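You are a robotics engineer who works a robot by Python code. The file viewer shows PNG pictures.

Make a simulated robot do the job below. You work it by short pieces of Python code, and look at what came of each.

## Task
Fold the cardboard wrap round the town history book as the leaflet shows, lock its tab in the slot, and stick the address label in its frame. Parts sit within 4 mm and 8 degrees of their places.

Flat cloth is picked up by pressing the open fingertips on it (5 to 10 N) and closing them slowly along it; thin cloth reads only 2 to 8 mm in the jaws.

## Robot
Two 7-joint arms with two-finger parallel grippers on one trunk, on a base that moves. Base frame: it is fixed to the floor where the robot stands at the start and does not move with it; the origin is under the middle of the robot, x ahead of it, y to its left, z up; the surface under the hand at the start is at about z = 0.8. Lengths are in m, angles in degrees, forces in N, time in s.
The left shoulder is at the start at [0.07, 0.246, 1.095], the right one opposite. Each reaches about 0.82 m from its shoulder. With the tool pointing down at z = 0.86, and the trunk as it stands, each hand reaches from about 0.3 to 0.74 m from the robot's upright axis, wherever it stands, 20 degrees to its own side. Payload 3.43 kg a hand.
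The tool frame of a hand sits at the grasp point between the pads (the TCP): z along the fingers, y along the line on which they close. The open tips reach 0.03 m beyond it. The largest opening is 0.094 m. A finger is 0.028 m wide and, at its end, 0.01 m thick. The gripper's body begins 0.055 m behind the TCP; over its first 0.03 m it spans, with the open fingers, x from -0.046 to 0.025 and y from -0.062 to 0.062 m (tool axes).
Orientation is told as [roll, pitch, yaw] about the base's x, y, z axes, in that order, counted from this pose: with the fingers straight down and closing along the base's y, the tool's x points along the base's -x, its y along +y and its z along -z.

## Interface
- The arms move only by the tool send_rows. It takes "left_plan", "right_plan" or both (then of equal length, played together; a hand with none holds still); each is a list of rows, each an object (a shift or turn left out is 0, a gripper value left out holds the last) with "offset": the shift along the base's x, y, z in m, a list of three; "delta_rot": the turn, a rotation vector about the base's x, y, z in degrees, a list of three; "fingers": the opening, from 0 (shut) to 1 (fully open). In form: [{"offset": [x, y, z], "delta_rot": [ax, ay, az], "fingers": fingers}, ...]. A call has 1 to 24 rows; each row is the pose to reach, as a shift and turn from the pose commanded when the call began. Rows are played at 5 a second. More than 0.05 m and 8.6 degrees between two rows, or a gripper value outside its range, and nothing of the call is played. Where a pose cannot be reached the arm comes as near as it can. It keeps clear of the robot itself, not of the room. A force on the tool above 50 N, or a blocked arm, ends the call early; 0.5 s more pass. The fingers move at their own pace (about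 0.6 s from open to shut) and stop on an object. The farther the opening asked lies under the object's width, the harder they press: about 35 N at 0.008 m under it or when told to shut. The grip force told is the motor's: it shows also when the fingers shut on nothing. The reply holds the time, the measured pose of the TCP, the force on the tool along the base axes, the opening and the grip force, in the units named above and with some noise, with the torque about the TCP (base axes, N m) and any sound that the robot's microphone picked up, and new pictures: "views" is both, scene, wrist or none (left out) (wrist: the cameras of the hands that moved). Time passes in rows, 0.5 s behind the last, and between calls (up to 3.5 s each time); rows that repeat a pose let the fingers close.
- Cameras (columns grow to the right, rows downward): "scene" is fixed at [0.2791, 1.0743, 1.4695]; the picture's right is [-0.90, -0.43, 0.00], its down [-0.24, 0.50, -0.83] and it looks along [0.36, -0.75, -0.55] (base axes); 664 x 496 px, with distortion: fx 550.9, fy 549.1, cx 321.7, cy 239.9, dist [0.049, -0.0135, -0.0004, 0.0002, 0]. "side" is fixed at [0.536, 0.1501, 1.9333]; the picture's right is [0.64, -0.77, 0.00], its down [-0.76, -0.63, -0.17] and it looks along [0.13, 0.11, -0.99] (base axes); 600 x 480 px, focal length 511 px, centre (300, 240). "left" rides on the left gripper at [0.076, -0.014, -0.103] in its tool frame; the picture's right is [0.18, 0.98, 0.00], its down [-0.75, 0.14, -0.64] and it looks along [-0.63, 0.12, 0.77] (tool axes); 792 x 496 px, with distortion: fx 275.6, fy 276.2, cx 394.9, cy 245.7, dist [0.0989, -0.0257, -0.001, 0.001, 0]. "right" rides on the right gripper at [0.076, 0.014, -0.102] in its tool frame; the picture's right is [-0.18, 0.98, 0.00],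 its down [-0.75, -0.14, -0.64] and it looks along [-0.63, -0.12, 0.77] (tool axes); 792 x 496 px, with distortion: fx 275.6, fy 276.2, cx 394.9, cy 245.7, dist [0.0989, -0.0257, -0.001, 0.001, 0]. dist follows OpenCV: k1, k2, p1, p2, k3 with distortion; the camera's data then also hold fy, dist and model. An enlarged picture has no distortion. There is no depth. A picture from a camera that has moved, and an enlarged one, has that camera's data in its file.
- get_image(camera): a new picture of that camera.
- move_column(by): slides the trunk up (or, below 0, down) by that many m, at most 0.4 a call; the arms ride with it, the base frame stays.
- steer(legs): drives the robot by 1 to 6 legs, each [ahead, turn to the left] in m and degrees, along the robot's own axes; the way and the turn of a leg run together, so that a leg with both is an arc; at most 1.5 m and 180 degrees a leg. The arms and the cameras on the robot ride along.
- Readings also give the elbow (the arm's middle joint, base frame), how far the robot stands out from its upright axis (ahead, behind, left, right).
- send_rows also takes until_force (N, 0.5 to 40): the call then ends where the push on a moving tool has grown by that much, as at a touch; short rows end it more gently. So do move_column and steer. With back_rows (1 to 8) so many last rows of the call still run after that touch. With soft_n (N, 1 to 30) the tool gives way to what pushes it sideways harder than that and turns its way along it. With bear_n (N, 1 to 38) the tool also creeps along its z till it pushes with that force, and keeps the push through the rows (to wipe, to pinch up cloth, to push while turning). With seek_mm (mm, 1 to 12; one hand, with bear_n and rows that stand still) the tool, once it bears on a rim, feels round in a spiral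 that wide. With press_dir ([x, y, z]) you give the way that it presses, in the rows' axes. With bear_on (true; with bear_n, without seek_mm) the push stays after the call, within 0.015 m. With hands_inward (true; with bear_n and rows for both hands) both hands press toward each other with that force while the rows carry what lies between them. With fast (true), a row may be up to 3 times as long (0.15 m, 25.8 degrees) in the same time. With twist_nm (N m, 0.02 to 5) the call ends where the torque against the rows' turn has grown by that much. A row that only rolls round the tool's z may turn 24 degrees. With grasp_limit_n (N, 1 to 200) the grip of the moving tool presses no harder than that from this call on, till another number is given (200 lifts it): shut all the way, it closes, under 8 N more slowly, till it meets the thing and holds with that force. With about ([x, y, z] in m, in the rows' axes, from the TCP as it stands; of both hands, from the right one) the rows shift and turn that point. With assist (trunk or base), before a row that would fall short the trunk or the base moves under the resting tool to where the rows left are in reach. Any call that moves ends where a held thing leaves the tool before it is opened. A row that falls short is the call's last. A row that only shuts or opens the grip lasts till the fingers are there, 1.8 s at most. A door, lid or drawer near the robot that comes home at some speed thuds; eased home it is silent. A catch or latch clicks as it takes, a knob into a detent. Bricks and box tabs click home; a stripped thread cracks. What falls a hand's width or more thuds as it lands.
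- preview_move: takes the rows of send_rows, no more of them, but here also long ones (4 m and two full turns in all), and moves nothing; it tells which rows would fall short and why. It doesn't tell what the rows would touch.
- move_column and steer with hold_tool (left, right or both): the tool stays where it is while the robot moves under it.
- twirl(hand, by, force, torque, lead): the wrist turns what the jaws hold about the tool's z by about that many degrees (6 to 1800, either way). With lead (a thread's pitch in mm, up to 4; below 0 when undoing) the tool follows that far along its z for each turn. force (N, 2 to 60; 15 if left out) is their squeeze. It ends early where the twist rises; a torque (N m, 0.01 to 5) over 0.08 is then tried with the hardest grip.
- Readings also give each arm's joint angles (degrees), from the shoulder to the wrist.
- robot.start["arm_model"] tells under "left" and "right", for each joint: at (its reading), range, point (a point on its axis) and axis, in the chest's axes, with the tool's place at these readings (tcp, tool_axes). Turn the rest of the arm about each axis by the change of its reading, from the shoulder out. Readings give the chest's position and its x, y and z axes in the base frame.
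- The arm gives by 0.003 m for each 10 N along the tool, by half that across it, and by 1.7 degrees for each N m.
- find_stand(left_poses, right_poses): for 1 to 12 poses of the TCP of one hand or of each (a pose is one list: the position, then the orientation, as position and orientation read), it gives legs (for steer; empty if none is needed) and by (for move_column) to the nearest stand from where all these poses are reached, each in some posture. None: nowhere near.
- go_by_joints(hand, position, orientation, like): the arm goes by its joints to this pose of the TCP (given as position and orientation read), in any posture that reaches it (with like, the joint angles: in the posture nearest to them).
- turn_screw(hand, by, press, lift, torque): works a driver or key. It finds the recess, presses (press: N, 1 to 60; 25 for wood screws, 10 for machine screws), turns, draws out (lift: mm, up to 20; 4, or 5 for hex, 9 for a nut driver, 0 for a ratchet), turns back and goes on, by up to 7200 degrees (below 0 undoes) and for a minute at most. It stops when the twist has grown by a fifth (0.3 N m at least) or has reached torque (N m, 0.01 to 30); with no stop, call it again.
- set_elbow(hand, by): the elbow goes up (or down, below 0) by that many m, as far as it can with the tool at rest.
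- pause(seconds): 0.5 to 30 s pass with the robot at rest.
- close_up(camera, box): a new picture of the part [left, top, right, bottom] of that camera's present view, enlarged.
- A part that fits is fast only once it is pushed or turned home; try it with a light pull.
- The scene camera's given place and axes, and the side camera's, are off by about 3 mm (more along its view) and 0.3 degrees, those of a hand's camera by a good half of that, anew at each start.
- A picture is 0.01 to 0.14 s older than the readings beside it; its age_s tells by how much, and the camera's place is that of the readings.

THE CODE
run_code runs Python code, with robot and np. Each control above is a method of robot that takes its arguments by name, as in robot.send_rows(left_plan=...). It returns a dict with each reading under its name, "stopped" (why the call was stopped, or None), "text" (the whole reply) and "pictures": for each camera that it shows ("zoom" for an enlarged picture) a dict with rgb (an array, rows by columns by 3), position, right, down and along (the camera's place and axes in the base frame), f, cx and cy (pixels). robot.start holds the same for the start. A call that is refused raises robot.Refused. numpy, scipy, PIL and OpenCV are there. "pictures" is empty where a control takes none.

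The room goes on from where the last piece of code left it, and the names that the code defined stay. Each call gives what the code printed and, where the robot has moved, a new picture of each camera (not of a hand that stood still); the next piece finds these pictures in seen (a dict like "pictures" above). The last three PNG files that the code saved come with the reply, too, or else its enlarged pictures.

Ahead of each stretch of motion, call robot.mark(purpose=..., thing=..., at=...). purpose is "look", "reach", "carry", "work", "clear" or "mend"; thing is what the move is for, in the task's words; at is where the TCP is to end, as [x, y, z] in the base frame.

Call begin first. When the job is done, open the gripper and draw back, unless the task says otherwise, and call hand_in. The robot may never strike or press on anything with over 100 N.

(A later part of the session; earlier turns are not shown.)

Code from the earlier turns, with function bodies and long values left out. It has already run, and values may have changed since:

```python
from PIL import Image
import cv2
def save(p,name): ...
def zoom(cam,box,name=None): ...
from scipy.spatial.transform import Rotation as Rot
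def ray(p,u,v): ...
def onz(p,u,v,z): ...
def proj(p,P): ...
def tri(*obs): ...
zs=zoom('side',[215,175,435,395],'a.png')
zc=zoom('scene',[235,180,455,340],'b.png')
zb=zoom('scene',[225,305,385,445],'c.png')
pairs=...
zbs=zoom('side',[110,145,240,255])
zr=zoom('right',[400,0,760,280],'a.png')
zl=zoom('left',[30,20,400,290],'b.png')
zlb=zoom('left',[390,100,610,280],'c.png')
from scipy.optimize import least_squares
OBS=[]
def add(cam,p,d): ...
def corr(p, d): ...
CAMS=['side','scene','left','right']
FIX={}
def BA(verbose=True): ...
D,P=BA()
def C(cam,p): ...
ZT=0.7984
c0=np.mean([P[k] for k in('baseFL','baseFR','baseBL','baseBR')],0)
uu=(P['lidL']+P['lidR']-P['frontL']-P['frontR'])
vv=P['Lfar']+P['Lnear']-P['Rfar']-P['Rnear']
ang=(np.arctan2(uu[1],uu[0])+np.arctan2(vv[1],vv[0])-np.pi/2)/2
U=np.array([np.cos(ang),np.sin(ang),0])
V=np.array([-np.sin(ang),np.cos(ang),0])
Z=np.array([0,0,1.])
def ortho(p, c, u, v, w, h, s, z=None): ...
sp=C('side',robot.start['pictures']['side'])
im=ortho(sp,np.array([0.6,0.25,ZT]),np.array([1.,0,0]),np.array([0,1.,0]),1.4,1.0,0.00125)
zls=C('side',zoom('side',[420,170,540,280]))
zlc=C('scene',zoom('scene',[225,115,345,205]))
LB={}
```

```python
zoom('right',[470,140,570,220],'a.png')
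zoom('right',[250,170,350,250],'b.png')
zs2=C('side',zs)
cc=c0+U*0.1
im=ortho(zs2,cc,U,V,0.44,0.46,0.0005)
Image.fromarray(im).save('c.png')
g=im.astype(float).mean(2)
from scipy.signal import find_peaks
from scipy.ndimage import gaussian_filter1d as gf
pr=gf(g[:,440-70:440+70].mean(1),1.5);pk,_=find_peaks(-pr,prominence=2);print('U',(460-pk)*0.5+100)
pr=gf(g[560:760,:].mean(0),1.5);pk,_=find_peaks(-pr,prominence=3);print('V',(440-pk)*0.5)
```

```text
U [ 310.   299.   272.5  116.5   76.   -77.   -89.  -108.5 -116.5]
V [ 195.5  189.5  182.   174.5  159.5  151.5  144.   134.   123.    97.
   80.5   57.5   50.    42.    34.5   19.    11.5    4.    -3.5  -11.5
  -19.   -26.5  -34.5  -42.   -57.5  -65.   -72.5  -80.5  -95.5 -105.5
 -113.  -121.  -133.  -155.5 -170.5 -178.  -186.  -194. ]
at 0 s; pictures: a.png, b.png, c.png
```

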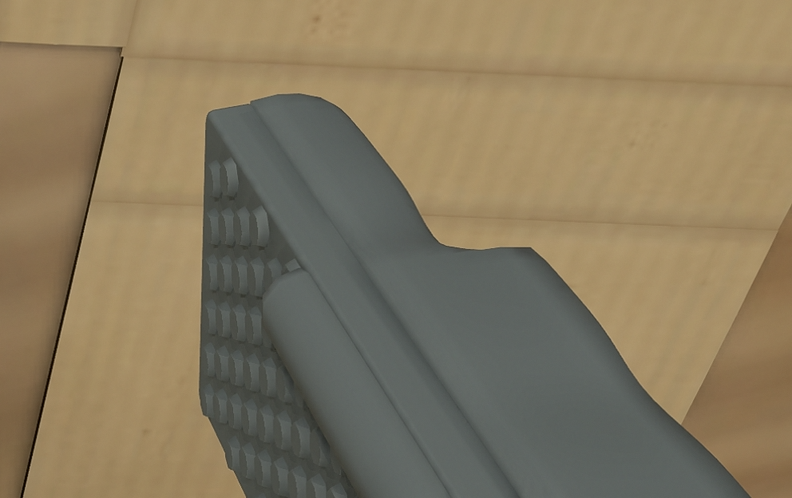

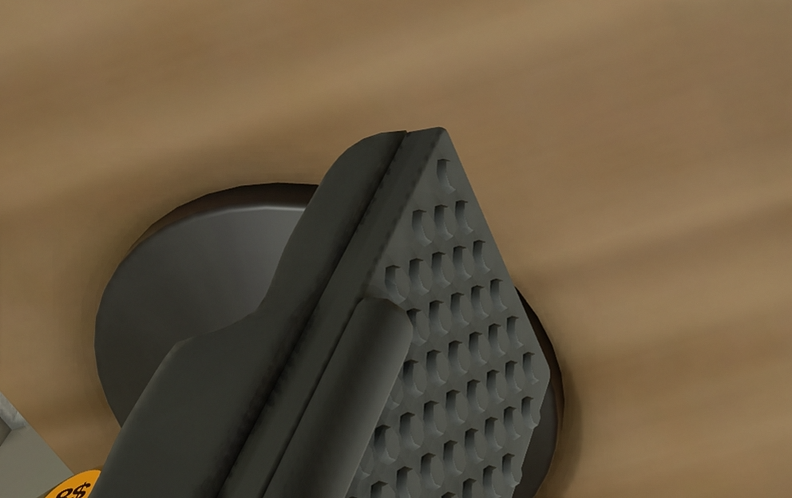

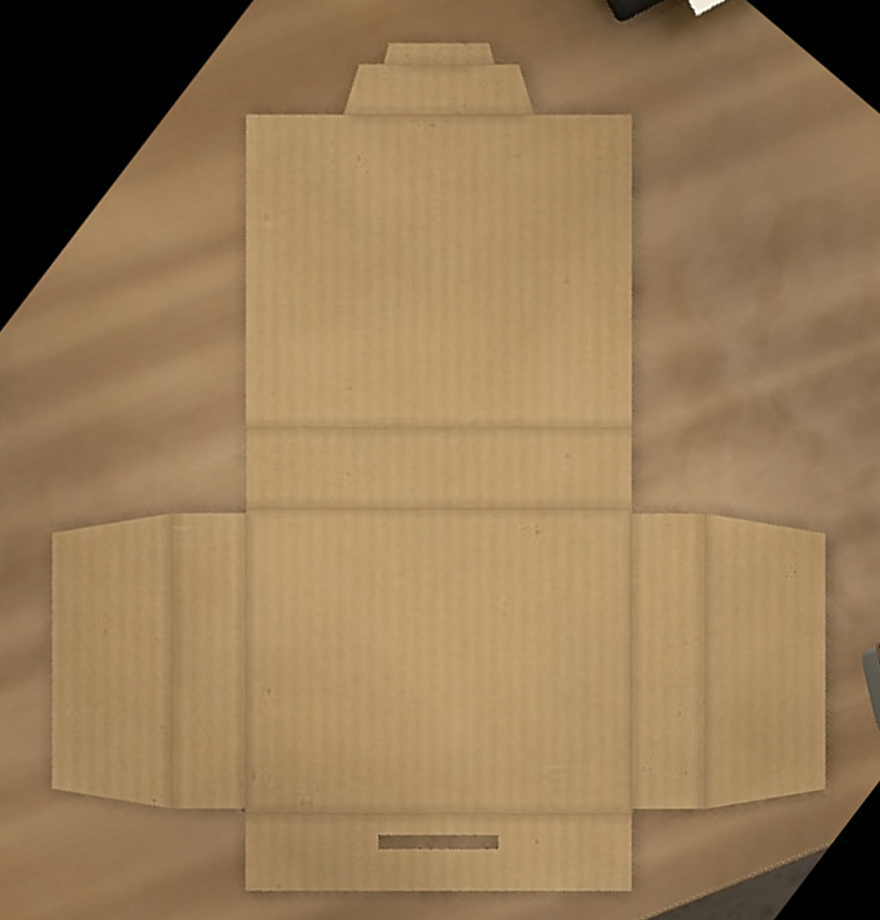

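```python
AM=robot.start['arm_model']
R0=np.diag([-1.,1,-1])
def Rz(a): return Rot.from_euler('z',a,degrees=True).as_matrix()
def Rax(ax,a): return Rot.from_rotvec(np.array(ax,float)/np.linalg.norm(ax)*np.radians(a)).as_matrix()
def o2R(o): return Rot.from_euler('xyz',o,degrees=True).as_matrix()@R0
def R2o(R): return Rot.from_matrix(R@R0.T).as_euler('xyz',degrees=True)
def FK(h,q):
    m=AM[h];R=np.eye(3);t=np.zeros(3);pts=[];axs=[]
    for i in range(7):
        p=R@np.array(m['point'][i])+t;a=R@np.array(m['axis'][i]);pts.append(p);axs.append(a/np.linalg.norm(a))
        Ri=Rax(a,q[i]-m['at'][i]);R=Ri@R;t=Ri@(t-p)+p
    return R@np.array(m['tcp'])+t,R@np.array(m['tool_axes']).T,np.array(pts),np.array(axs)
def IK(h,pos,R,q0,stand,it=80):
    x,y,hd,zc_=stand;Rb=Rz(hd);pos=Rb.T@(pos-np.array([x,y,zc_]));R=Rb.T@R
    rg=np.array(AM[h]['range']);q=np.array(q0,float)
    for k in range(it):
        p,Rc,pts,axs=FK(h,q)
        e=np.r_[pos-p,0.3*Rot.from_matrix(R@Rc.T).as_rotvec()]
        if np.linalg.norm(e)<2e-4: break
        J=np.r_[np.cross(axs,p-pts).T,0.3*axs.T]
        mar=np.minimum(q-rg[:,0],rg[:,1]-q);W=np.diag(np.clip(mar/25,0.03,1))
        e2=e*min(1,0.08/np.linalg.norm(e))
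        dq=W@J.T@np.linalg.solve(J@W@J.T+1e-4*np.eye(6),e2)
        q=np.clip(q+np.degrees(dq),rg[:,0]+1,rg[:,1]-1)
    return q,np.linalg.norm(e),(Rb@pts.T).T+np.array([x,y,zc_])
def path(h,poses,q0,stand):
    out=[];q=q0
    for p,R in poses:
        q,e,pts=IK(h,p,R,q,stand);out.append((q,e,pts))
    return out
bc=np.mean([P[k] for k in('bTL','bTR','bBL','bBR')],0)
d=P['bTL']+P['bTR']-P['bBL']-P['bBR'];bang=np.degrees(np.arctan2(d[1],d[0]));print(bc,bang,np.linalg.norm(d)/2,np.linalg.norm(P['bTL']-P['bTR']),np.linalg.norm(P['bBL']-P['bBR']))
WA=np.degrees(ang);turn=WA+90-bang;print(turn)
qL=robot.start['left_joint angles'];qR=robot.start['right_joint angles']
def bookposes(side,yaw0,tilt,off):
    out=[]
    for s in np.linspace(0,1,5):
        c=bc+(c0-bc)*s;c[2]=ZT+0.04;Rr=Rz(turn*s);n=Rr@Rz(bang)@np.array([0,side,0.])
        R=Rax(np.cross(Z,n),tilt)@Rr@Rz(yaw0)@R0
        out.append((c+n*off,R))
    return out
for stand in [(0.06,0.28,0,1.09),(0.08,0.25,10,1.09),(0.08,0.2,20,1.09)]:
  print('stand',stand)
  for h,side,q0 in(('left',1,qL),('right',-1,qR)):
    for y0 in(bang-90,bang,bang+90):
        ps=bookposes(side,y0,8,0.082)
        pre=[(ps[0][0]+np.array([0,0,0.15]),Rz(y0*s)@R0) for s in(0,.33,.66,1)]
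        o=path(h,pre+ps,q0,stand)[4:]
        print(h,round(y0),[round(a[1],3) for a in o],np.round(o[0][0]),np.round(o[-1][0]))
```

```text
[0.5664 0.5462 0.8293] -21.42362795986348 0.17899822821552927 0.1276939546697975 0.12719443371489167
98.25493870966368
stand (0.06, 0.28, 0, 1.09)
left -111 [np.float64(0.0), np.float64(0.0), np.float64(0.0), np.float64(0.0), np.float64(0.0)] [130.  32.  11.  87. -13. -60. -92.] [136. -22.  35.  93. -14. -40.  56.]
left -21 [np.float64(0.0), np.float64(0.0), np.float64(0.0), np.float64(0.0), np.float64(0.0)] [131.  15.  -6.  87.  17. -55. -23.] [136. -22.  35.  93. -14. -40. 146.]
left 69 [np.float64(0.0), np.float64(0.0), np.float64(0.0), np.float64(0.0), np.float64(0.151)] [127.  -1. -20.  87.  46. -60.  51.] [153. -22.  22. 100.  47. -35. 171.]
right -111 [np.float64(0.096), np.float64(0.0), np.float64(0.0), np.float64(0.0), np.float64(0.0)] [121. -22.  34.  62.  -0. -55. 171.] [ 99.  11.  58.  53. -30. -92.  74.]
right -21 [np.float64(0.0), np.float64(0.0), np.float64(0.0), np.float64(0.0), np.float64(0.0)] [ 87. -15.  82.  58. -64. -89. 121.] [  79.   15.   98.   53.  -58. -114.   -1.]
right 69 [np.float64(0.0), np.float64(0.0), np.float64(0.0), np.float64(0.0), np.float64(0.0)] [ 87. -15.  82.  58. -64. -89.  31.] [  79.   15.   98.   53.  -58. -114.  -91.]
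stand (0.08, 0.25, 10, 1.09)
left -111 [np.float64(0.0), np.float64(0.0), np.float64(0.0), np.float64(0.0), np.float64(0.0)] [123.  22.  16.  78.  -7. -64. -97.] [133. -22.  43.  92. -25. -44.  60.]
left -21 [np.float64(0.0), np.float64(0.0), np.float64(0.0), np.float64(0.0), np.float64(0.0)] [125.   7.  -1.  78.  20. -61. -24.] [133. -22.  43.  92. -25. -44. 150.]
left 69 [np.float64(0.0), np.float64(0.0), np.float64(0.0), np.float64(0.0), np.float64(0.173)] [123.  -6. -16.  78.  46. -65.  54.] [158. -22.  30. 100.  44. -35. 171.]
right -111 [np.float64(0.074), np.float64(0.0), np.float64(0.0), np.float64(0.0), np.float64(0.0)] [128. -22.  28.  72.   9. -49. 171.] [110.  24.  46.  76. -30. -79.  79.]
right -21 [np.float64(0.0), np.float64(0.0), np.float64(0.0), np.float64(0.0), np.float64(0.0)] [120. -22.  40.  70. -16. -54. 103.] [115.  20.  37.  76. -22. -74. -17.]
right 69 [np.float64(0.0), np.float64(0.0), np.float64(0.0), np.float64(0.0), np.float64(0.0)] [116. -18.  45.  70. -26. -57.  19.] [106.  28.  53.  76. -36. -84. -97.]
stand (0.08, 0.2, 20, 1.09)
left -111 [np.float64(0.0), np.float64(0.0), np.float64(0.0), np.float64(0.0), np.float64(0.0)] [ 111.   10.   20.   55.    3.  -76. -102.] [129. -22.  46.  89. -29. -47.  55.]
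left -21 [np.float64(0.0), np.float64(0.0), np.float64(0.0), np.float64(0.0), np.float64(0.0)] [113.   1.   3.  55.  24. -75. -22.] [129. -22.  46.  89. -29. -47. 145.]
left 69 [np.float64(0.0), np.float64(0.0), np.float64(0.0), np.float64(0.0), np.float64(0.167)] [113.  -7. -12.  55.  43. -77.  61.] [155. -22.  32.  96.  37. -36. 171.]
right -111 [np.float64(0.067), np.float64(0.0), np.float64(0.0), np.float64(0.0), np.float64(0.0)] [128. -22.  21.  72.  17. -48. 171.] [119.  29.  35.  85. -28. -71.  81.]
right -21 [np.float64(0.0), np.float64(0.0), np.float64(0.0), np.float64(0.0), np.float64(0.0)] [122. -22.  32.  70.  -6. -52. 102.] [123.  23.  25.  85. -18. -66. -17.]
right 69 [np.float64(0.0), np.float64(0.0), np.float64(0.0), np.float64(0.0), np.float64(0.0)] [120. -19.  35.  70. -13. -53.  16.] [117.  31.  38.  85. -30. -74. -97.]
at 0 s; pictures: none, as the robot has not moved
```

```python
O=np.array([c0[0],c0[1],ZT])
def W(u,v,w): return O+(u*U+v*V+w*Z)/1000
RW=Rz(WA)@R0
def tcp_from(pt,R,loc): return pt-R@np.array(loc)
def chk(name,h,poses,stand,q0):
    o=path(h,poses,q0,stand);print(name,h,[round(float(a[1]),3) for a in o],np.round(o[-1][0]),'elbow',np.round(o[-1][2][3],2));return o[-1][0]
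def interp(a,b,n):
    rv=Rot.from_matrix(b[1]@a[1].T).as_rotvec()
    return [(a[0]+(b[0]-a[0])*s,Rot.from_rotvec(rv*s).as_matrix()@a[1]) for s in np.linspace(0,1,n+1)[1:]]
for stand in [(0.07,0.27,0,1.09),(0.08,0.25,5,1.09),(0.08,0.28,-4,1.09)]:
    print(stand)
    ps=bookposes(1,bang-90,8,0.082);pre=[(ps[0][0]+Z*.15,Rz((bang-90)*s)@R0) for s in(0,.33,.66,1)]
    ql=chk('book','left',pre+ps,stand,qL)
    ps=bookposes(-1,bang,12,0.08);qr=chk('book','right',[(ps[0][0]+Z*.15,ps[0][1])]+ps,stand,qR)
    Rl=Rax(U,-12)@RW;Rr=Rax(U,12)@RW
    ql=chk('flap','left',[(W(0,150,60),Rl),(W(0,160,30),Rl)],stand,ql);qr=chk('flap','right',[(W(0,-100,80),Rz(45)@Rr),(W(0,-160,30),Rr)],stand,qr)
    for pit in(0,20):
        chk('lid%d'%pit,'left',[(W(170,85,30),Rax(V,-pit)@Rl)],stand,ql);chk('lid%d'%pit,'right',[(W(170,-85,30),Rax(V,-pit)@Rr)],stand,qr)
    for sg in(1,-1):
        Rt=Rz(90*sg)@RW
        chk('tongue%d'%sg,'right',[(W(76,0,255),Rz(45*sg)@RW)]+[(tcp_from(W(76,0,225),Rax(V,-a)@Rt,[0,0,.03]),Rax(V,-a)@Rt) for a in(0,25,50,75,100)],stand,qr)
        chk('tongue%d'%sg,'left',[(W(76,0,255),Rz(45*sg)@RW)]+[(tcp_from(W(76,0,225),Rax(V,-a)@Rt,[0,0,.03]),Rax(V,-a)@Rt) for a in(0,25,50,75,100)],stand,ql)
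        Rlab=Rz(15)@Rax([0,1,0],-75)@Rz(90*sg)@R0;a=(W(0,-160,80),Rr);b=(np.array([0.855,-0.035,0.875]),Rlab)
        q=chk('label%d'%sg,'right',interp(a,b,5),stand,qr)
        chk('place%d'%sg,'right',interp(b,(W(0,-55,70),Rz(62)@Rlab),4),stand,q)
```

```text
(0.07, 0.27, 0, 1.09)
book left [0.0, 0.0, 0.0, 0.0, 0.0, 0.0, 0.0, 0.0, 0.0] [138. -22.  35.  97. -13. -38.  54.] elbow [0.33 0.39 1.27]
book right [0.0, 0.0, 0.0, 0.0, 0.0, 0.0] [ 98.   9.  57.  51. -25. -96. -15.] elbow [0.43 0.   1.12]
flap left [0.0, 0.0] [124.  -5.  15.  80.  17. -52.  11.] elbow [0.39 0.48 1.23]
flap right [0.0, 0.0] [130.  42.  26. 109. -45. -48.  61.] elbow [ 0.33 -0.16  1.22]
lid0 left [0.145] [  64.  -22.   28.    3.   16. -120.   42.] elbow [0.41 0.42 1.04]
lid0 right [0.0] [101.  18.  45.  49. -21. -73.  48.] elbow [ 0.42 -0.05  1.12]
lid20 left [0.003] [ 87. -19.  15.  11.  12. -65.  21.] elbow [0.41 0.41 1.05]
lid20 right [0.0] [112.  23.  36.  74. -50. -40.  56.] elbow [ 0.4  -0.07  1.17]
tongue1 right [0.0, 0.0, 0.0, 0.0, 0.0, 0.0] [ 134.   -7.   32.  115. -108. -114.  101.] elbow [0.36 0.08 1.27]
tongue1 left [0.076, 0.016, 0.13, 0.192, 0.261, 0.698] [ 119.  -22.   89.    3.   23. -121.   23.] elbow [0.36 0.38 1.23]
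label1 right [0.0, 0.0, 0.0, 0.0, 0.0] [  69.   42.   97.   59. -163.   -2.  -25.] elbow [ 0.36 -0.15  1.01]
place1 right [0.0, 0.0, 0.0, 0.0] [ 105.   55.   42.  103. -163.   43.  -53.] elbow [ 0.32 -0.2   1.12]
tongue-1 right [0.0, 0.0, 0.0, 0.023, 0.0, 0.0] [142. -22.  25. 115.  14. 101.  43.] elbow [0.32 0.14 1.28]
tongue-1 left [0.016, 0.074, 0.0, 0.0, 0.0, 0.0] [ 107.    4.   58.  102. -152. -101.   66.] elbow [0.42 0.51 1.16]
label-1 right [0.0, 0.0, 0.0, 0.0, 0.0] [ 74.  42.  87.  59. -50.   4.  45.] elbow [ 0.36 -0.15  1.03]
place-1 right [0.0, 0.0, 0.0, 0.0] [ 33.  58. 131. 103. -33. -49.  23.] elbow [ 0.25 -0.21  0.96]
(0.08, 0.25, 5, 1.09)
book left [0.0, 0.0, 0.0, 0.0, 0.0, 0.0, 0.0, 0.0, 0.0] [138. -22.  38.  97. -17. -38.  55.] elbow [0.33 0.39 1.27]
book right [0.0, 0.0, 0.0, 0.0, 0.0, 0.0] [105.  15.  49.  64. -22. -87. -14.] elbow [ 0.46 -0.02  1.15]
flap left [0.0, 0.0] [122.  -6.  19.  77.  13. -54.  13.] elbow [0.39 0.48 1.22]
flap right [0.0, 0.0] [140.  38.  12. 116. -40. -38.  57.] elbow [ 0.36 -0.15  1.25]
lid0 left [0.312] [  74.  -18.   70.    9.  -18. -112.   25.] elbow [0.38 0.39 0.98]
lid0 right [0.0] [110.  24.  35.  64. -20. -64.  48.] elbow [ 0.44 -0.07  1.16]
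lid20 left [0.009] [ 85. -22.  31.   7.  -4. -67.  21.] elbow [0.4  0.41 1.05]
lid20 right [0.0] [121.  22.  23.  84. -45. -30.  57.] elbow [ 0.43 -0.07  1.21]
tongue1 right [0.0, 0.0, 0.0, 0.0, 0.0, 0.0] [ 142.  -18.   27.  119.  -98. -108.  107.] elbow [0.35 0.13 1.29]
tongue1 left [0.051, 0.083, 0.0, 0.001, 0.0, 0.0] [134. -22.  39. 102.  -8.  93.  38.] elbow [0.34 0.39 1.25]
label1 right [0.0, 0.0, 0.0, 0.0, 0.0] [  58.   52.  111.   72. -163.  -10.  -27.] elbow [ 0.37 -0.18  0.99]
place1 right [0.0, 0.0, 0.0, 0.0] [ 107.   64.   41.  110. -163.   36.  -53.] elbow [ 0.34 -0.23  1.11]
tongue-1 right [0.0, 0.0, 0.0, 0.039, 0.0, 0.0] [144. -22.  25. 119.  18. 104.  43.] elbow [0.34 0.15 1.29]
tongue-1 left [0.079, 0.052, 0.0, 0.0, 0.0, 0.0] [ 112.   -2.   54.  102. -150.  -99.   72.] elbow [0.4  0.49 1.18]
label-1 right [0.0, 0.0, 0.0, 0.0, 0.0] [ 91.  50.  58.  72. -51.  18.  56.] elbow [ 0.39 -0.18  1.08]
place-1 right [0.0, 0.0, 0.0, 0.0] [ 109.   63.   38.  110. -160.   37.  125.] elbow [ 0.34 -0.23  1.12]
(0.08, 0.28, -4, 1.09)
book left [0.0, 0.0, 0.0, 0.0, 0.0, 0.0, 0.0, 0.0, 0.0] [142. -22.  33. 101. -10. -35.  54.] elbow [0.34 0.38 1.28]
book right [0.0, 0.0, 0.0, 0.0, 0.0, 0.0] [  94.    6.   66.   48.  -31. -101.  -13.] elbow [0.42 0.   1.1 ]
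flap left [0.0, 0.0] [128.  -3.  13.  87.  19. -48.   9.] elbow [0.41 0.48 1.25]
flap right [0.0, 0.0] [120.  47.  40. 107. -52. -58.  67.] elbow [ 0.31 -0.18  1.18]
lid0 left [0.216] [  81.  -18.   10.    8.   31. -104.   39.] elbow [0.41 0.4  0.99]
lid0 right [0.0] [ 96.  16.  55.  45. -28. -78.  50.] elbow [ 0.41 -0.04  1.1 ]
lid20 left [0.0] [103. -15.  12.  40.  16. -49.  16.] elbow [0.44 0.42 1.13]
lid20 right [0.0] [105.  25.  49.  72. -59. -47.  60.] elbow [ 0.39 -0.09  1.14]
tongue1 right [0.0, 0.0, 0.0, 0.0, 0.0, 0.0] [ 124.    4.   42.  114. -117. -123.   92.] elbow [0.38 0.01 1.23]
tongue1 left [0.0, 0.0, 0.0, 0.011, 0.0, 0.0] [137. -22.  35. 106.  -1.  96.  40.] elbow [0.35 0.38 1.27]
label1 right [0.0, 0.0, 0.0, 0.0, 0.0] [  72.   37.   92.   55. -163.    0.  -24.] elbow [ 0.36 -0.14  1.01]
place1 right [0.0, 0.0, 0.0, 0.0] [ 104.   50.   43.  101. -163.   45.  -53.] elbow [ 0.32 -0.19  1.12]
tongue-1 right [0.0, 0.0, 0.0, 0.022, 0.0, 0.0] [142. -22.  28. 114.  12. 102.  41.] elbow [0.32 0.14 1.28]
tongue-1 left [0.0, 0.0, 0.0, 0.0, 0.0, 0.0] [ 137.  -22.   35.  106. -123.  -96.   98.] elbow [0.35 0.38 1.26]
label-1 right [0.0, 0.0, 0.0, 0.0, 0.0] [ 72.  37.  93.  55. -57.  -0.  50.] elbow [ 0.36 -0.14  1.01]
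place-1 right [0.0, 0.0, 0.0, 0.0] [ 37.  54. 128. 101. -34. -52.  25.] elbow [ 0.24 -0.2   0.95]
at 0 s; pictures: none, as the robot has not moved
```

```python
robot.mark(purpose='reach',thing='town history book',at=[0.596,0.62,0.84])
r=robot.steer(legs=[[0,74],[0.29,0],[0,-78]])
print(r['text'])
```

```text
t: 8.7
left_position: [0.558, 0.6267, 1.0748]
left_orientation: [0.0, -0.1, -5.1]
left_ft_force: [-0.7, 0.0, -0.5]
left_moment: [0.01, -0.02, 0.0]
left_finger_gap: 0.0939
left_gripper_force: 0.1
left_joint angles: [166.7, -2.7, -26.0, 102.7, 31.2, -78.8, -6.2]
left_elbow: [0.2646, 0.5078, 1.3703]
right_position: [0.6047, 0.2023, 1.1455]
right_orientation: [0.0, 0.0, -5.1]
right_ft_force: [-0.5, -0.1, -0.1]
right_moment: [0.0, 0.07, 0.0]
right_finger_gap: 0.094
right_gripper_force: 0.1
right_joint angles: [149.7, -8.3, 29.4, 63.4, 24.8, -104.3, 62.7]
right_elbow: [0.2956, 0.0629, 1.3291]
trunk travel left (down, up): [-0.675, 0.165]
robot x, y, heading: [0.0748, 0.2734, -5.1]
stands out: [0.587, 0.272, 0.456, 0.309]
chest position: [0.0808, 0.2742, 1.0939]
chest axes: [[0.9961, -0.0886, -0.0001], [0.0886, 0.9961, -0.0005], [0.0002, 0.0005, 1.0]]
at 9 s; pictures: scene, right, left, side
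```

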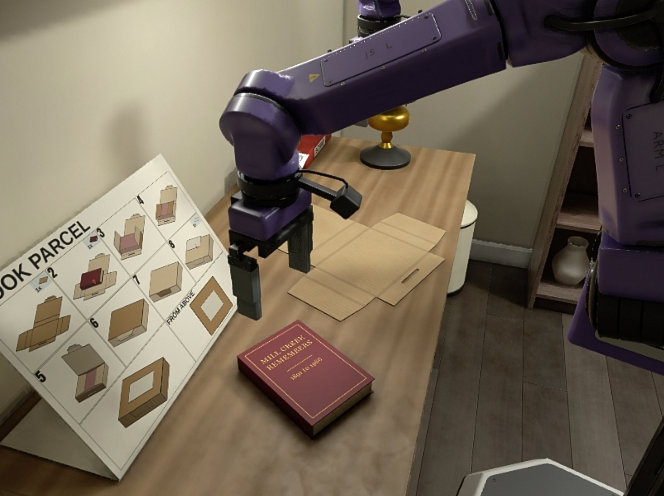

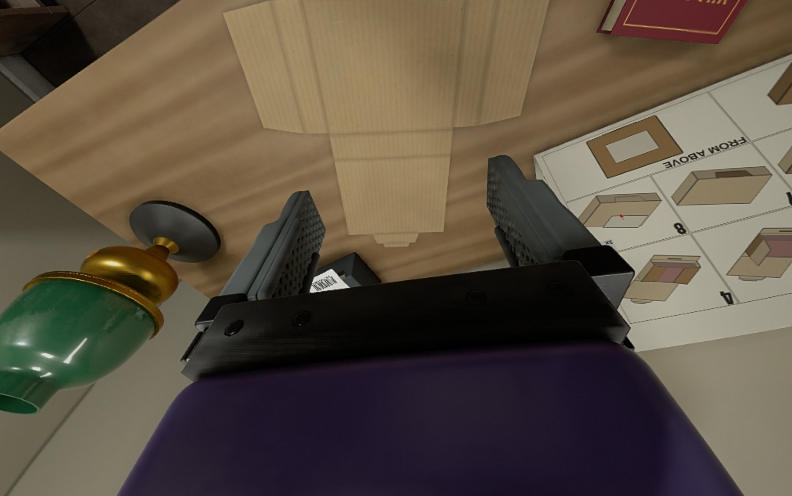

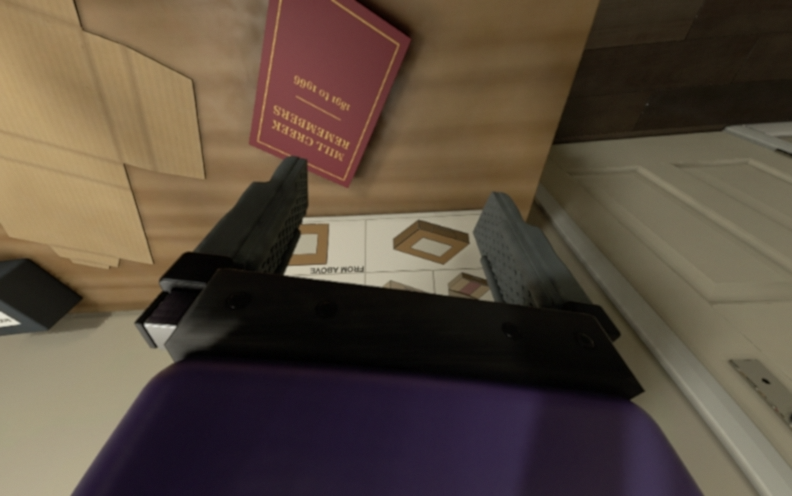

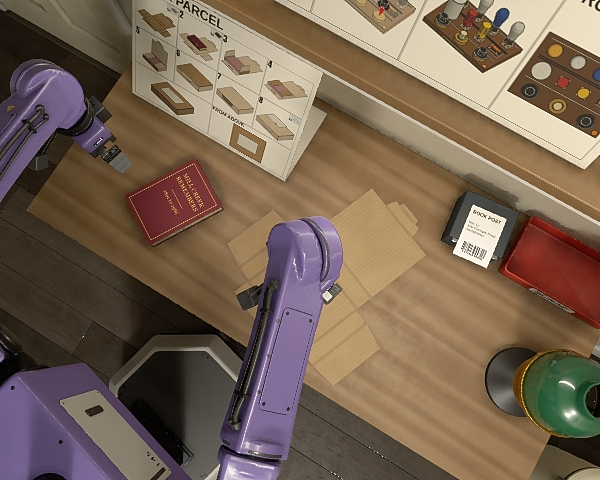

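```python
ST=r
zr2=zoom('right',[200,0,600,260],'a.png')
zl2=zoom('left',[230,0,430,200],'b.png')
zl3=zoom('left',[0,0,240,290],'c.png')
for nm,cam,z_ in(('zr2','right',zr2),('zl2','left',zl2),('zl3','left',zl3)):
    print(nm,{k:tuple(np.round(proj(C(cam,z_),v)[0],1).tolist()) for k,v in P.items() if 0<proj(C(cam,z_),v)[0][0]<792 and 0<proj(C(cam,z_),v)[0][1]<498})
```

```text
zr2 {'Lfar': (632.3, 215.1), 'Rfar': (129.3, 238.2), 'Rnear': (61.5, 31.1), 'bTR': (791.9, 72.7), 'baseBL': (503.0, 236.6), 'baseBR': (254.1, 246.3), 'baseFR': (207.2, 0.4), 'lidL': (485.1, 439.5), 'lidR': (294.2, 446.4), 'tab0L': (436.1, 442.5), 'tab0R': (341.9, 445.5), 'tabL': (427.7, 462.5), 'tabR': (352.2, 463.9), 'tonL': (413.2, 471.0), 'tonR': (366.7, 471.5)}
zl2 {'Lfar': (76.3, 441.3), 'Lnear': (50.5, 196.8), 'bBL': (602.7, 86.4), 'bTL': (437.9, 460.1), 'bTR': (185.0, 349.7), 'gBL': (572.5, 98.9), 'gTL': (427.7, 439.2), 'gTR': (208.4, 342.2)}
zl3 {'Lfar': (357.4, 299.0), 'Lnear': (339.6, 130.5), 'bBL': (720.1, 54.5), 'bTL': (606.5, 312.0), 'bTR': (432.3, 235.9), 'baseBL': (225.0, 275.6), 'baseFL': (165.0, 54.0), 'gBL': (699.2, 63.1), 'gTL': (599.5, 297.6), 'gTR': (448.4, 230.7), 'lidL': (271.4, 448.5), 'lidR': (42.6, 401.3), 'tab0L': (216.8, 438.2), 'tab0R': (104.1, 414.6), 'tabL': (213.9, 453.8), 'tabR': (123.6, 434.7), 'tonL': (199.9, 457.6), 'tonR': (144.3, 445.7)}
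at 9 s; pictures: a.png, b.png, c.png
```

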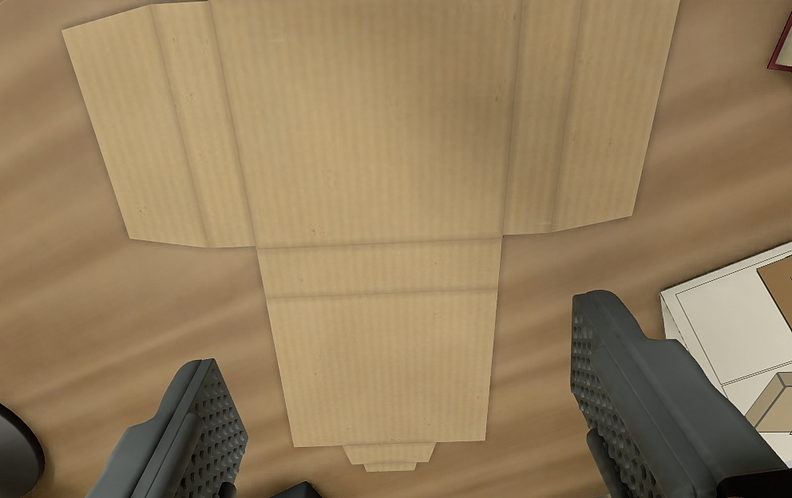

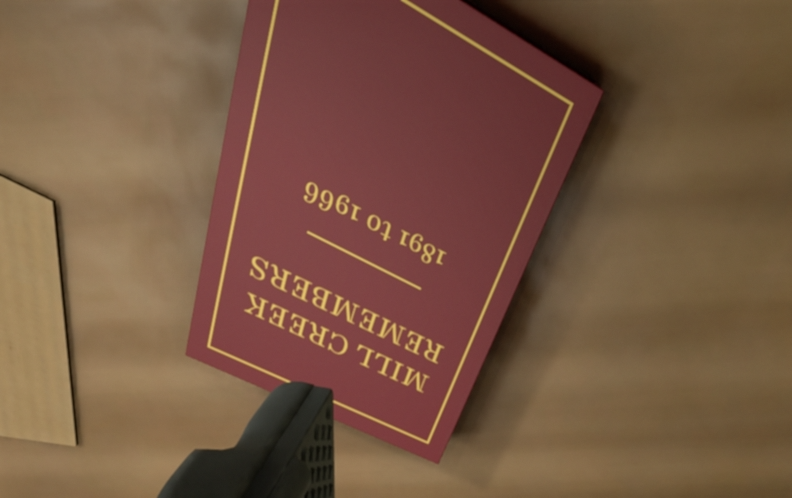

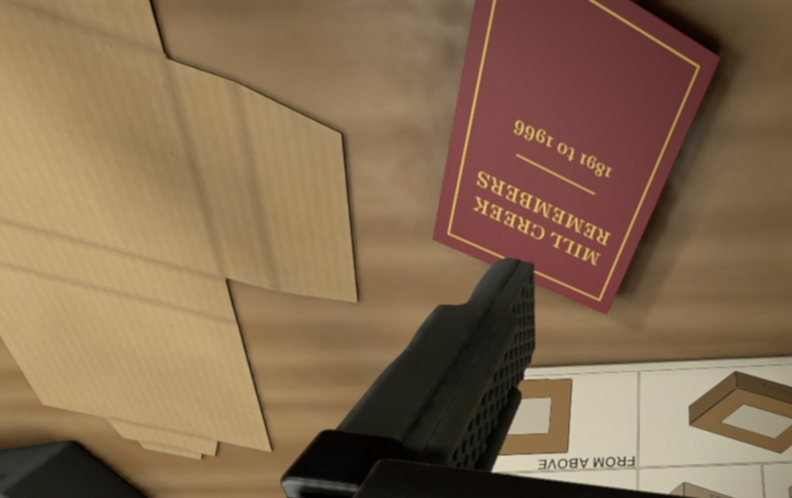

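```python
add('right',zr2,{'Lfar':(632.5,215.5),'Rfar':(129.5,238),'Rnear':(62,30.5),'baseBL':(502.5,235.5),'baseBR':(256,247),'lidL':(485,440),'lidR':(294,446.5),'tonL':(414,470),'tonR':(367,471.5)})
add('left',zl2,{'Lfar':(76,445),'Lnear':(52.5,201),'bBL':(602,91),'bTL':(438.5,464),'bTR':(186,354),'gBL':(572,103.5),'gTL':(429,443),'gTR':(209,346)})
add('left',zl3,{'lidL':(271,451),'lidR':(44,404),'baseBL':(226,278),'baseFL':(166,57)})
D,P=BA()
c0=np.mean([P[k] for k in('baseFL','baseFR','baseBL','baseBR','Lfar','Lnear','Rfar','Rnear')],0)
uu=(P['lidL']+P['lidR']-P['frontL']-P['frontR']);vv=P['Lfar']+P['Lnear']-P['Rfar']-P['Rnear']
ang=(np.arctan2(uu[1],uu[0])+np.arctan2(vv[1],vv[0])-np.pi/2)/2;WA=np.degrees(ang)
U=np.array([np.cos(ang),np.sin(ang),0]);V=np.array([-np.sin(ang),np.cos(ang),0])
bc=np.mean([P[k] for k in('bTL','bTR','bBL','bBR')],0)
d=P['bTL']+P['bTR']-P['bBL']-P['bBR'];bang=np.degrees(np.arctan2(d[1],d[0]));turn=WA+90-bang
print(c0,WA,bc,bang,turn,np.linalg.norm(d)/2,np.linalg.norm(P['bTL']-P['bTR']),np.linalg.norm(vv)/2)
```

```text
side [-0.555   0.6978  2.1263] [ 0.0271 -0.146   0.3178]
scene [-2.751   1.9152 -3.633 ] [ 0.0124 -0.1403 -0.1972]
left [-0.7612  0.8005  1.0912] [-0.1013 -0.0594  0.2914]
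right [-1.6389 -0.5426 -4.5167] [ 0.0166 -0.111   0.0508]
z [0.8    0.8285] rms 0.5894761857481997
sd [0.0019 0.0019 0.0018 0.0015 0.002 ]
[0.5899 0.1931 0.8   ] -13.380984231669903 [0.5673 0.5461 0.8284] -21.602680766155515 98.22169653448562 0.17966608064232856 0.1280312883548344 0.3877777739378621
at 9 s; pictures: none, as the robot has not moved
```

```python
ZT=0.797;O=np.array([c0[0],c0[1],ZT]);RW=Rz(WA)@R0
def meas(r,h): return np.array(r[h+'_position']),o2R(r[h+'_orientation'])
CMD={h:meas(ST,h) for h in('left','right')}
FING={'left':1.0,'right':1.0}
def rows_of(h,poses):
    p0,Rc=CMD[h];out=[]
    for ps in poses:
        d={'offset':[float(x) for x in ps[0]-p0],'delta_rot':[float(x) for x in np.degrees(Rot.from_matrix(ps[1]@Rc.T).as_rotvec())]}
        if len(ps)>2 and ps[2] is not None: d['fingers']=float(np.clip(ps[2],0,1))
        out.append(d)
    return out
def pad(L,R):
    if L and R:
        n=max(len(L),len(R));L=L+[L[-1]]*(n-len(L));R=R+[R[-1]]*(n-len(R))
    return L,R
def kw_of(L,R):
    L,R=pad(L,R);kw={}
    if L: kw['left_plan']=rows_of('left',L)
    if R: kw['right_plan']=rows_of('right',R)
    return kw
def brief(r):
    print('t',r['t'],'stopped',r['stopped'])
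    for h in('left','right'):
        if h+'_position' not in r: continue
        p,Rm=meas(r,h);e=(p-CMD[h][0])*1000
        print(h,p,r[h+'_orientation'],'err mm',np.round(e,1),'deg',round(float(np.degrees(Rot.from_matrix(Rm@CMD[h][1].T).magnitude())),1),'F',r[h+'_ft_force'],'M',r[h+'_moment'],'gap',r[h+'_finger_gap'],r[h+'_gripper_force'],'q',r[h+'_joint angles'])
    known=('t:','left_','right_','trunk','robot x','stands','chest')
    for l in r['text'].split('\n'):
        if not l.startswith(known): print('  >',l)
def go(L=None,R=None,**k):
    global ST
    r=robot.send_rows(**kw_of(L,R),**k);ST=r
    for h,ps in(('left',L),('right',R)):
        if ps:
            CMD[h]=(ps[-1][0].copy(),ps[-1][1].copy()) if not(r['stopped'] or 'bear_n' in k or 'soft_n' in k) else meas(r,h)
            for q in ps:
                if len(q)>2 and q[2] is not None: FING[h]=q[2]
    brief(r);return r
def prev(L=None,R=None):
    print(robot.preview_move(**kw_of(L,R))['text'])
from scipy.interpolate import PchipInterpolator as PC
def curve(start,ways,n,ease=True,f0=None):
    # smooth path through way poses (p,R[,fingers]); n rows
    ps=[start[0]]+[w[0] for w in ways];Rs=[start[1]]+[w[1] for w in ways]
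    fs=[f0]
    for w in ways: fs.append(w[2] if len(w)>2 and w[2] is not None else fs[-1])
    rv=[Rot.from_matrix(Rs[i+1]@Rs[i].T).as_rotvec() for i in range(len(ways))]
    ds=[max(np.linalg.norm(ps[i+1]-ps[i])/0.05,np.degrees(np.linalg.norm(rv[i]))/8.6,1e-3) for i in range(len(ways))]
    s=np.r_[0,np.cumsum(ds)];f=PC(s,np.array(ps),axis=0) if len(s)>2 else (lambda t:ps[0]+(ps[1]-ps[0])*t/s[-1])
    w=np.ones(n)
    if ease and n>=5: w[0]=.6;w[-1]=.4;w[-2]=.75
    ts=np.cumsum(w)/w.sum()*s[-1];out=[]
    for t in ts:
        i=min(np.searchsorted(s,t,side='left')-1,len(ways)-1);i=max(i,0);a=(t-s[i])/ds[i]
        fi=None if fs[i+1] is None else (fs[i+1] if fs[i] is None else fs[i]+(fs[i+1]-fs[i])*a)
        out.append((np.array(f(min(t,s[-1]))),Rot.from_rotvec(rv[i]*a).as_matrix()@Rs[i],fi))
    return out
def cv(h,ways,n,**k): return curve(CMD[h],ways,n,f0=FING[h],**k)
def steps(h,ps):
    a=[CMD[h]]+ps
    return round(max(np.linalg.norm(a[i+1][0]-a[i][0]) for i in range(len(ps))),4),round(max(np.degrees(Rot.from_matrix(a[i+1][1]@a[i][1].T).magnitude()) for i in range(len(ps))),1)
nb=Rz(bang)@np.array([0,1.,0]);b0=np.array([bc[0],bc[1],ZT])
RL=Rax(np.cross(Z,nb),6)@Rz(bang-90)@R0;RR=Rax(np.cross(Z,-nb),12)@Rz(bang)@R0
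pL=tcp_from(b0+nb*(0.064+0.006)+Z*0.011,RL,[-0.014,0,0.03]);pR=tcp_from(b0-nb*(0.064+0.006)+Z*0.012,RR,[0,0.010,0.03])
print(pL,pR)
Lp=cv('left',[(pL+Z*0.06+nb*0.012,Rz(8)@RL),(pL,RL)],18);Rp=cv('right',[(pR+Z*0.09-nb*0.03,RR,0.0),(pR,RR,0.0)],18)
print(steps('left',Lp),steps('right',Rp));prev(Lp,Rp)
# the whole carry too
def carry(s,lift):
    c=b0+(O+Z*0.003-b0)*s+Z*lift;Rr=Rz(turn*s)
    return (c+Rr@(pL-nb*0.006-b0),Rr@RL),(c+Rr@(pR+nb*0.006-b0),Rr@RR)
cs=[carry(s,0.03) for s in np.linspace(0,1,12)]+[carry(1,0)]
prev([Lp[5],Lp[11],Lp[-1]]+[c[0] for c in cs],[Rp[5],Rp[11],Rp[-1]]+[c[1] for c in cs])
```

```text
[0.5994 0.627  0.8364] [0.5357 0.4661 0.8363]
(np.float64(0.0309), np.float64(6.5)) (np.float64(0.0303), np.float64(1.6))
every row is in reach
every row is in reach
at 9 s; pictures: scene, side
```

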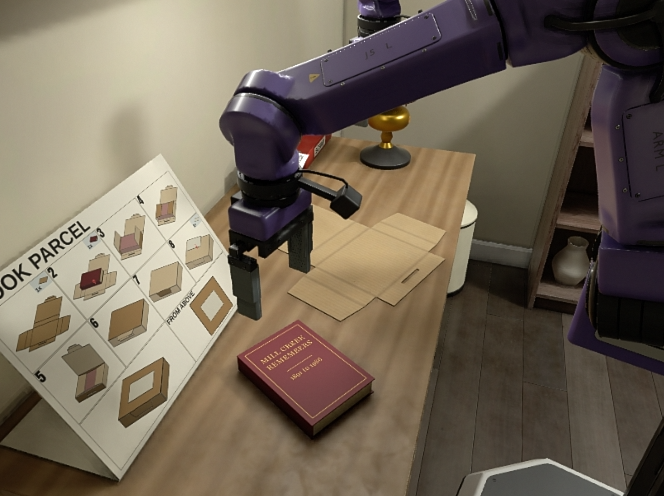

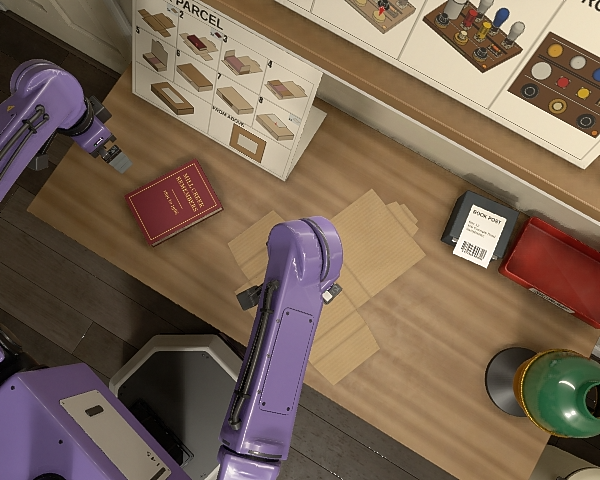

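```python
robot.mark(purpose='reach',thing='town history book',at=pL.tolist())
r=go(Lp,Rp)
zoom('scene',[200,270,420,450],'a.png')
```

```text
t 13.4 stopped None
left [0.598  0.6281 0.8371] [-0.1, -6.1, -111.6] err mm [-1.4  1.1  0.7] deg 0.1 F [0.0, -0.1, -0.3] M [0.01, 0.0, 0.01] gap 0.0939 0.0 q [139.0, 32.9, -3.3, 96.7, -12.3, -50.7, -98.1]
right [0.5343 0.4672 0.837 ] [11.8, 0.2, -21.5] err mm [-1.4  1.1  0.7] deg 0.3 F [0.3, 0.6, 0.1] M [0.0, -0.02, -0.04] gap 0.0001 27.6 q [99.9, -23.1, 63.7, 59.9, -47.6, -67.6, 111.5]
  > left joints allow a turn about the tool's z of: [100.0, -320.0]
  > right joints allow a turn about the tool's z of: [0.0, -290.0]
at 13 s; pictures: scene, right, left, side, a.png
```

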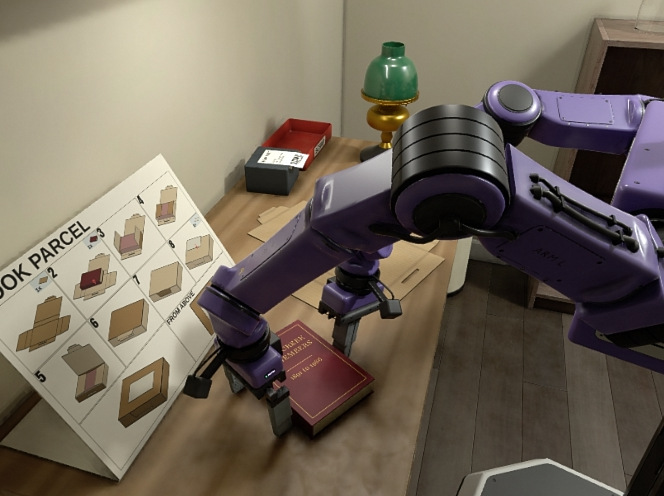

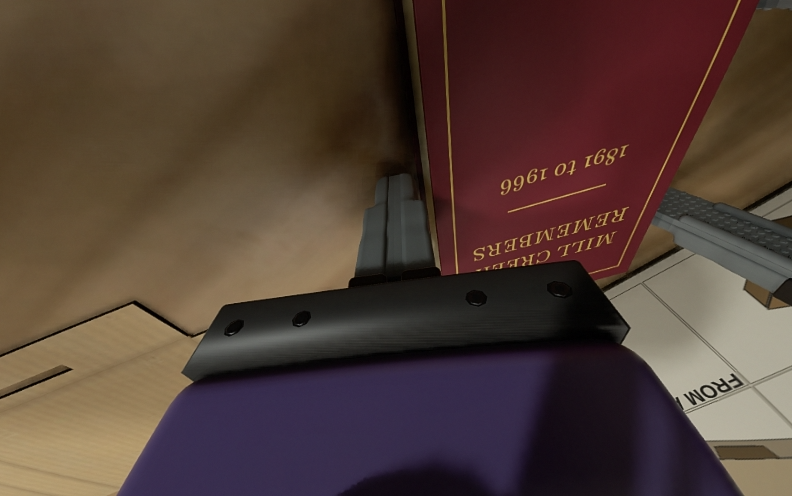

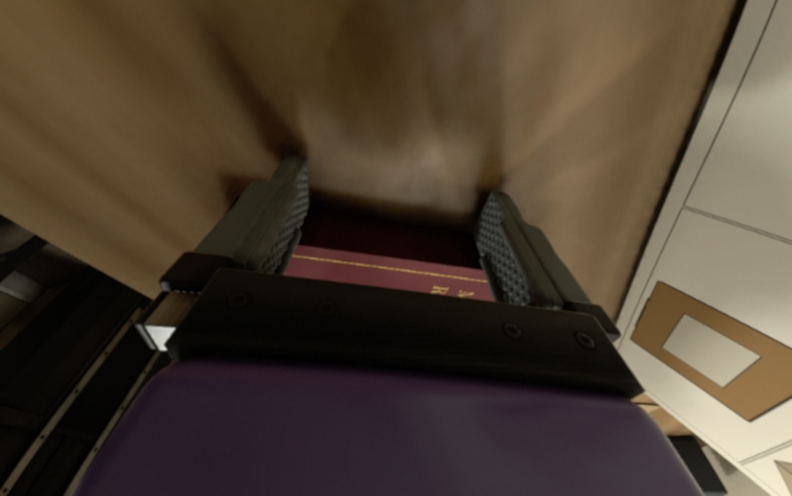

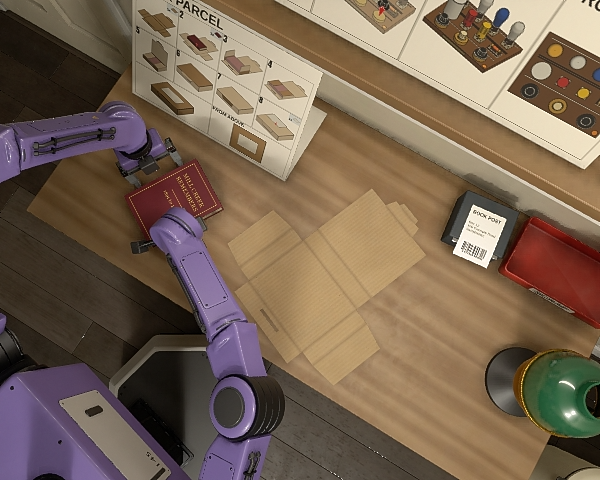

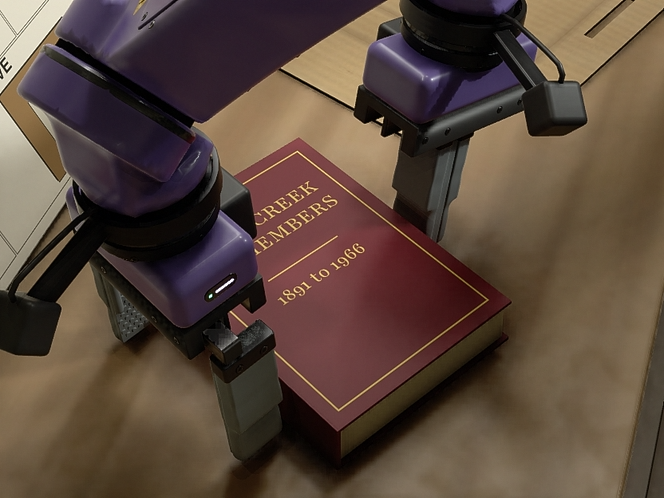

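```python
print(r['text'])
for i in range(4):
    g=robot.get_image(camera='right');print(g['text'][:300],g['pictures']['right']['position'],g['pictures']['right']['along'])
p=C('right',g['pictures']['right'])
im=p['rgb'].copy()
for a,b in(('gTR','gBR'),('gTL','gBL'),('bTR','bBR'),('bTL','bBL')):
    pts=proj(p,np.linspace(P[a],P[b],12))
    for q in pts: cv2.circle(im,(int(round(q[0])),int(round(q[1]))),2,(0,255,0),-1)
for k in('frontL','baseFL','slotFL','slotBL'):
    q=proj(p,P[k])[0];cv2.circle(im,(int(round(q[0])),int(round(q[1]))),2,(0,255,0),-1)
Image.fromarray(im).resize((1584,992)).save('a.png')
```

```text
t: 13.4
left_position: [0.598, 0.6281, 0.8371]
left_orientation: [-0.1, -6.1, -111.6]
left_ft_force: [0.0, -0.1, -0.3]
left_moment: [0.01, 0.0, 0.01]
left_finger_gap: 0.0939
left_gripper_force: 0.0
left_joint angles: [139.0, 32.9, -3.3, 96.7, -12.3, -50.7, -98.1]
left_elbow: [0.3644, 0.6549, 1.2604]
right_position: [0.5343, 0.4672, 0.837]
right_orientation: [11.8, 0.2, -21.5]
right_ft_force: [0.3, 0.6, 0.1]
right_moment: [0.0, -0.02, -0.04]
right_finger_gap: 0.0001
right_gripper_force: 27.6
right_joint angles: [99.9, -23.1, 63.7, 59.9, -47.6, -67.6, 111.5]
right_elbow: [0.3933, 0.1388, 1.1271]
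left joints allow a turn about the tool's z of: [100.0, -320.0]
right joints allow a turn about the tool's z of: [0.0, -290.0]
trunk travel left (down, up): [-0.675, 0.165]
robot x, y, heading: [0.0748, 0.2734, -5.0]
stands out: [0.552, 0.272, 0.511, 0.317]
chest position: [0.0796, 0.275, 1.0965]
chest axes: [[0.9961, -0.0879, 0.0], [0.0879, 0.9961, -0.0001], [0.0, 0.0001, 1.0]]
taken [0.4625 0.4901 0.9392] [ 0.602  -0.1885 -0.776 ]
taken [0.4625 0.4901 0.9392] [ 0.602  -0.1885 -0.776 ]
taken [0.4625 0.4901 0.9392] [ 0.602  -0.1885 -0.776 ]
taken [0.4625 0.4901 0.9392] [ 0.602  -0.1885 -0.776 ]
at 13 s; pictures: a.png
```

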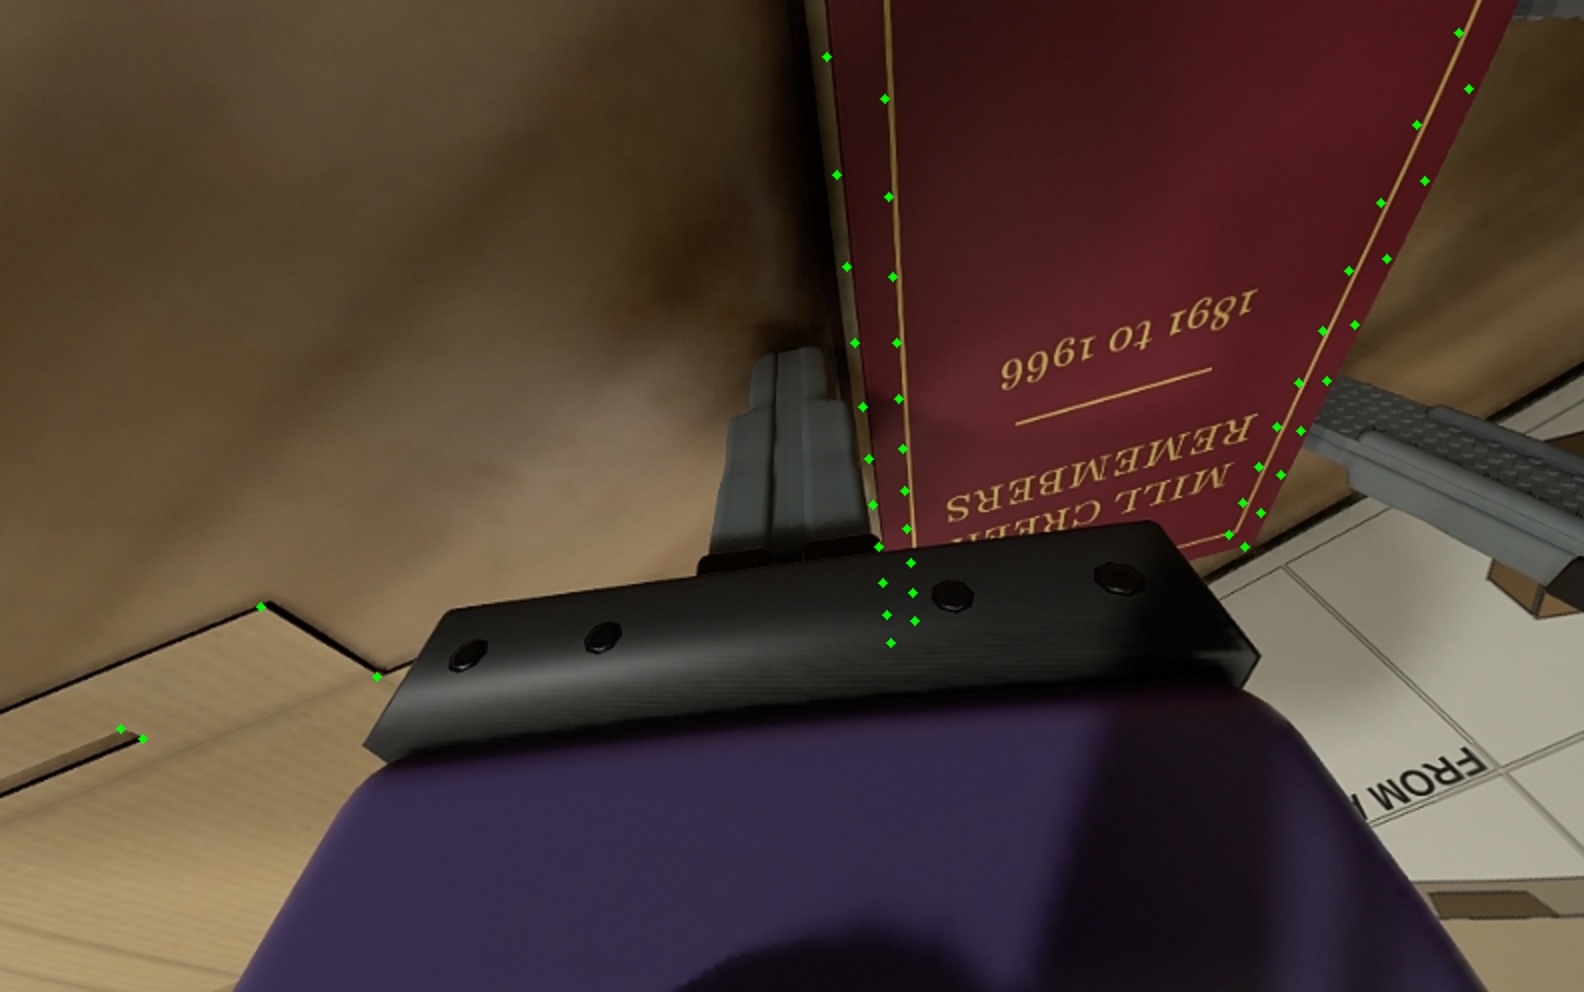

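```python
robot.mark(purpose='carry',thing='town history book',at=carry(1,0)[0][0].tolist())
rows=[{'offset':[0,0,z]} for z in(0,0,0,0,0,0,0,0,0.003,0.010,0.018,0.025,0.028)]
r=robot.send_rows(left_plan=rows,right_plan=rows,hands_inward=True,bear_n=16);ST=r
brief(r)
zoom('scene',[200,250,420,430],'a.png')
```

```text
t 16.4 stopped None
left [0.596  0.6213 0.8637] [-0.2, -5.0, -111.4] err mm [-3.4 -5.7 27.3] deg 1.0 F [6.0, 14.3, -1.5] M [0.45, -0.16, -0.03] gap 0.0939 0.1 q [143.9, 31.0, -4.4, 99.4, -11.7, -52.6, -95.8]
right [0.5384 0.4752 0.8625] [10.8, 0.0, -21.3] err mm [ 2.7  9.1 26.2] deg 1.2 F [-5.3, -15.1, -2.8] M [-0.44, 0.16, 0.01] gap 0.0001 27.0 q [98.6, -23.7, 69.7, 56.4, -48.9, -76.0, 113.9]
  > left joints allow a turn about the tool's z of: [110.0, -310.0]
  > right joints allow a turn about the tool's z of: [50.0, -290.0]
at 16 s; pictures: scene, right, left, side, a.png
```

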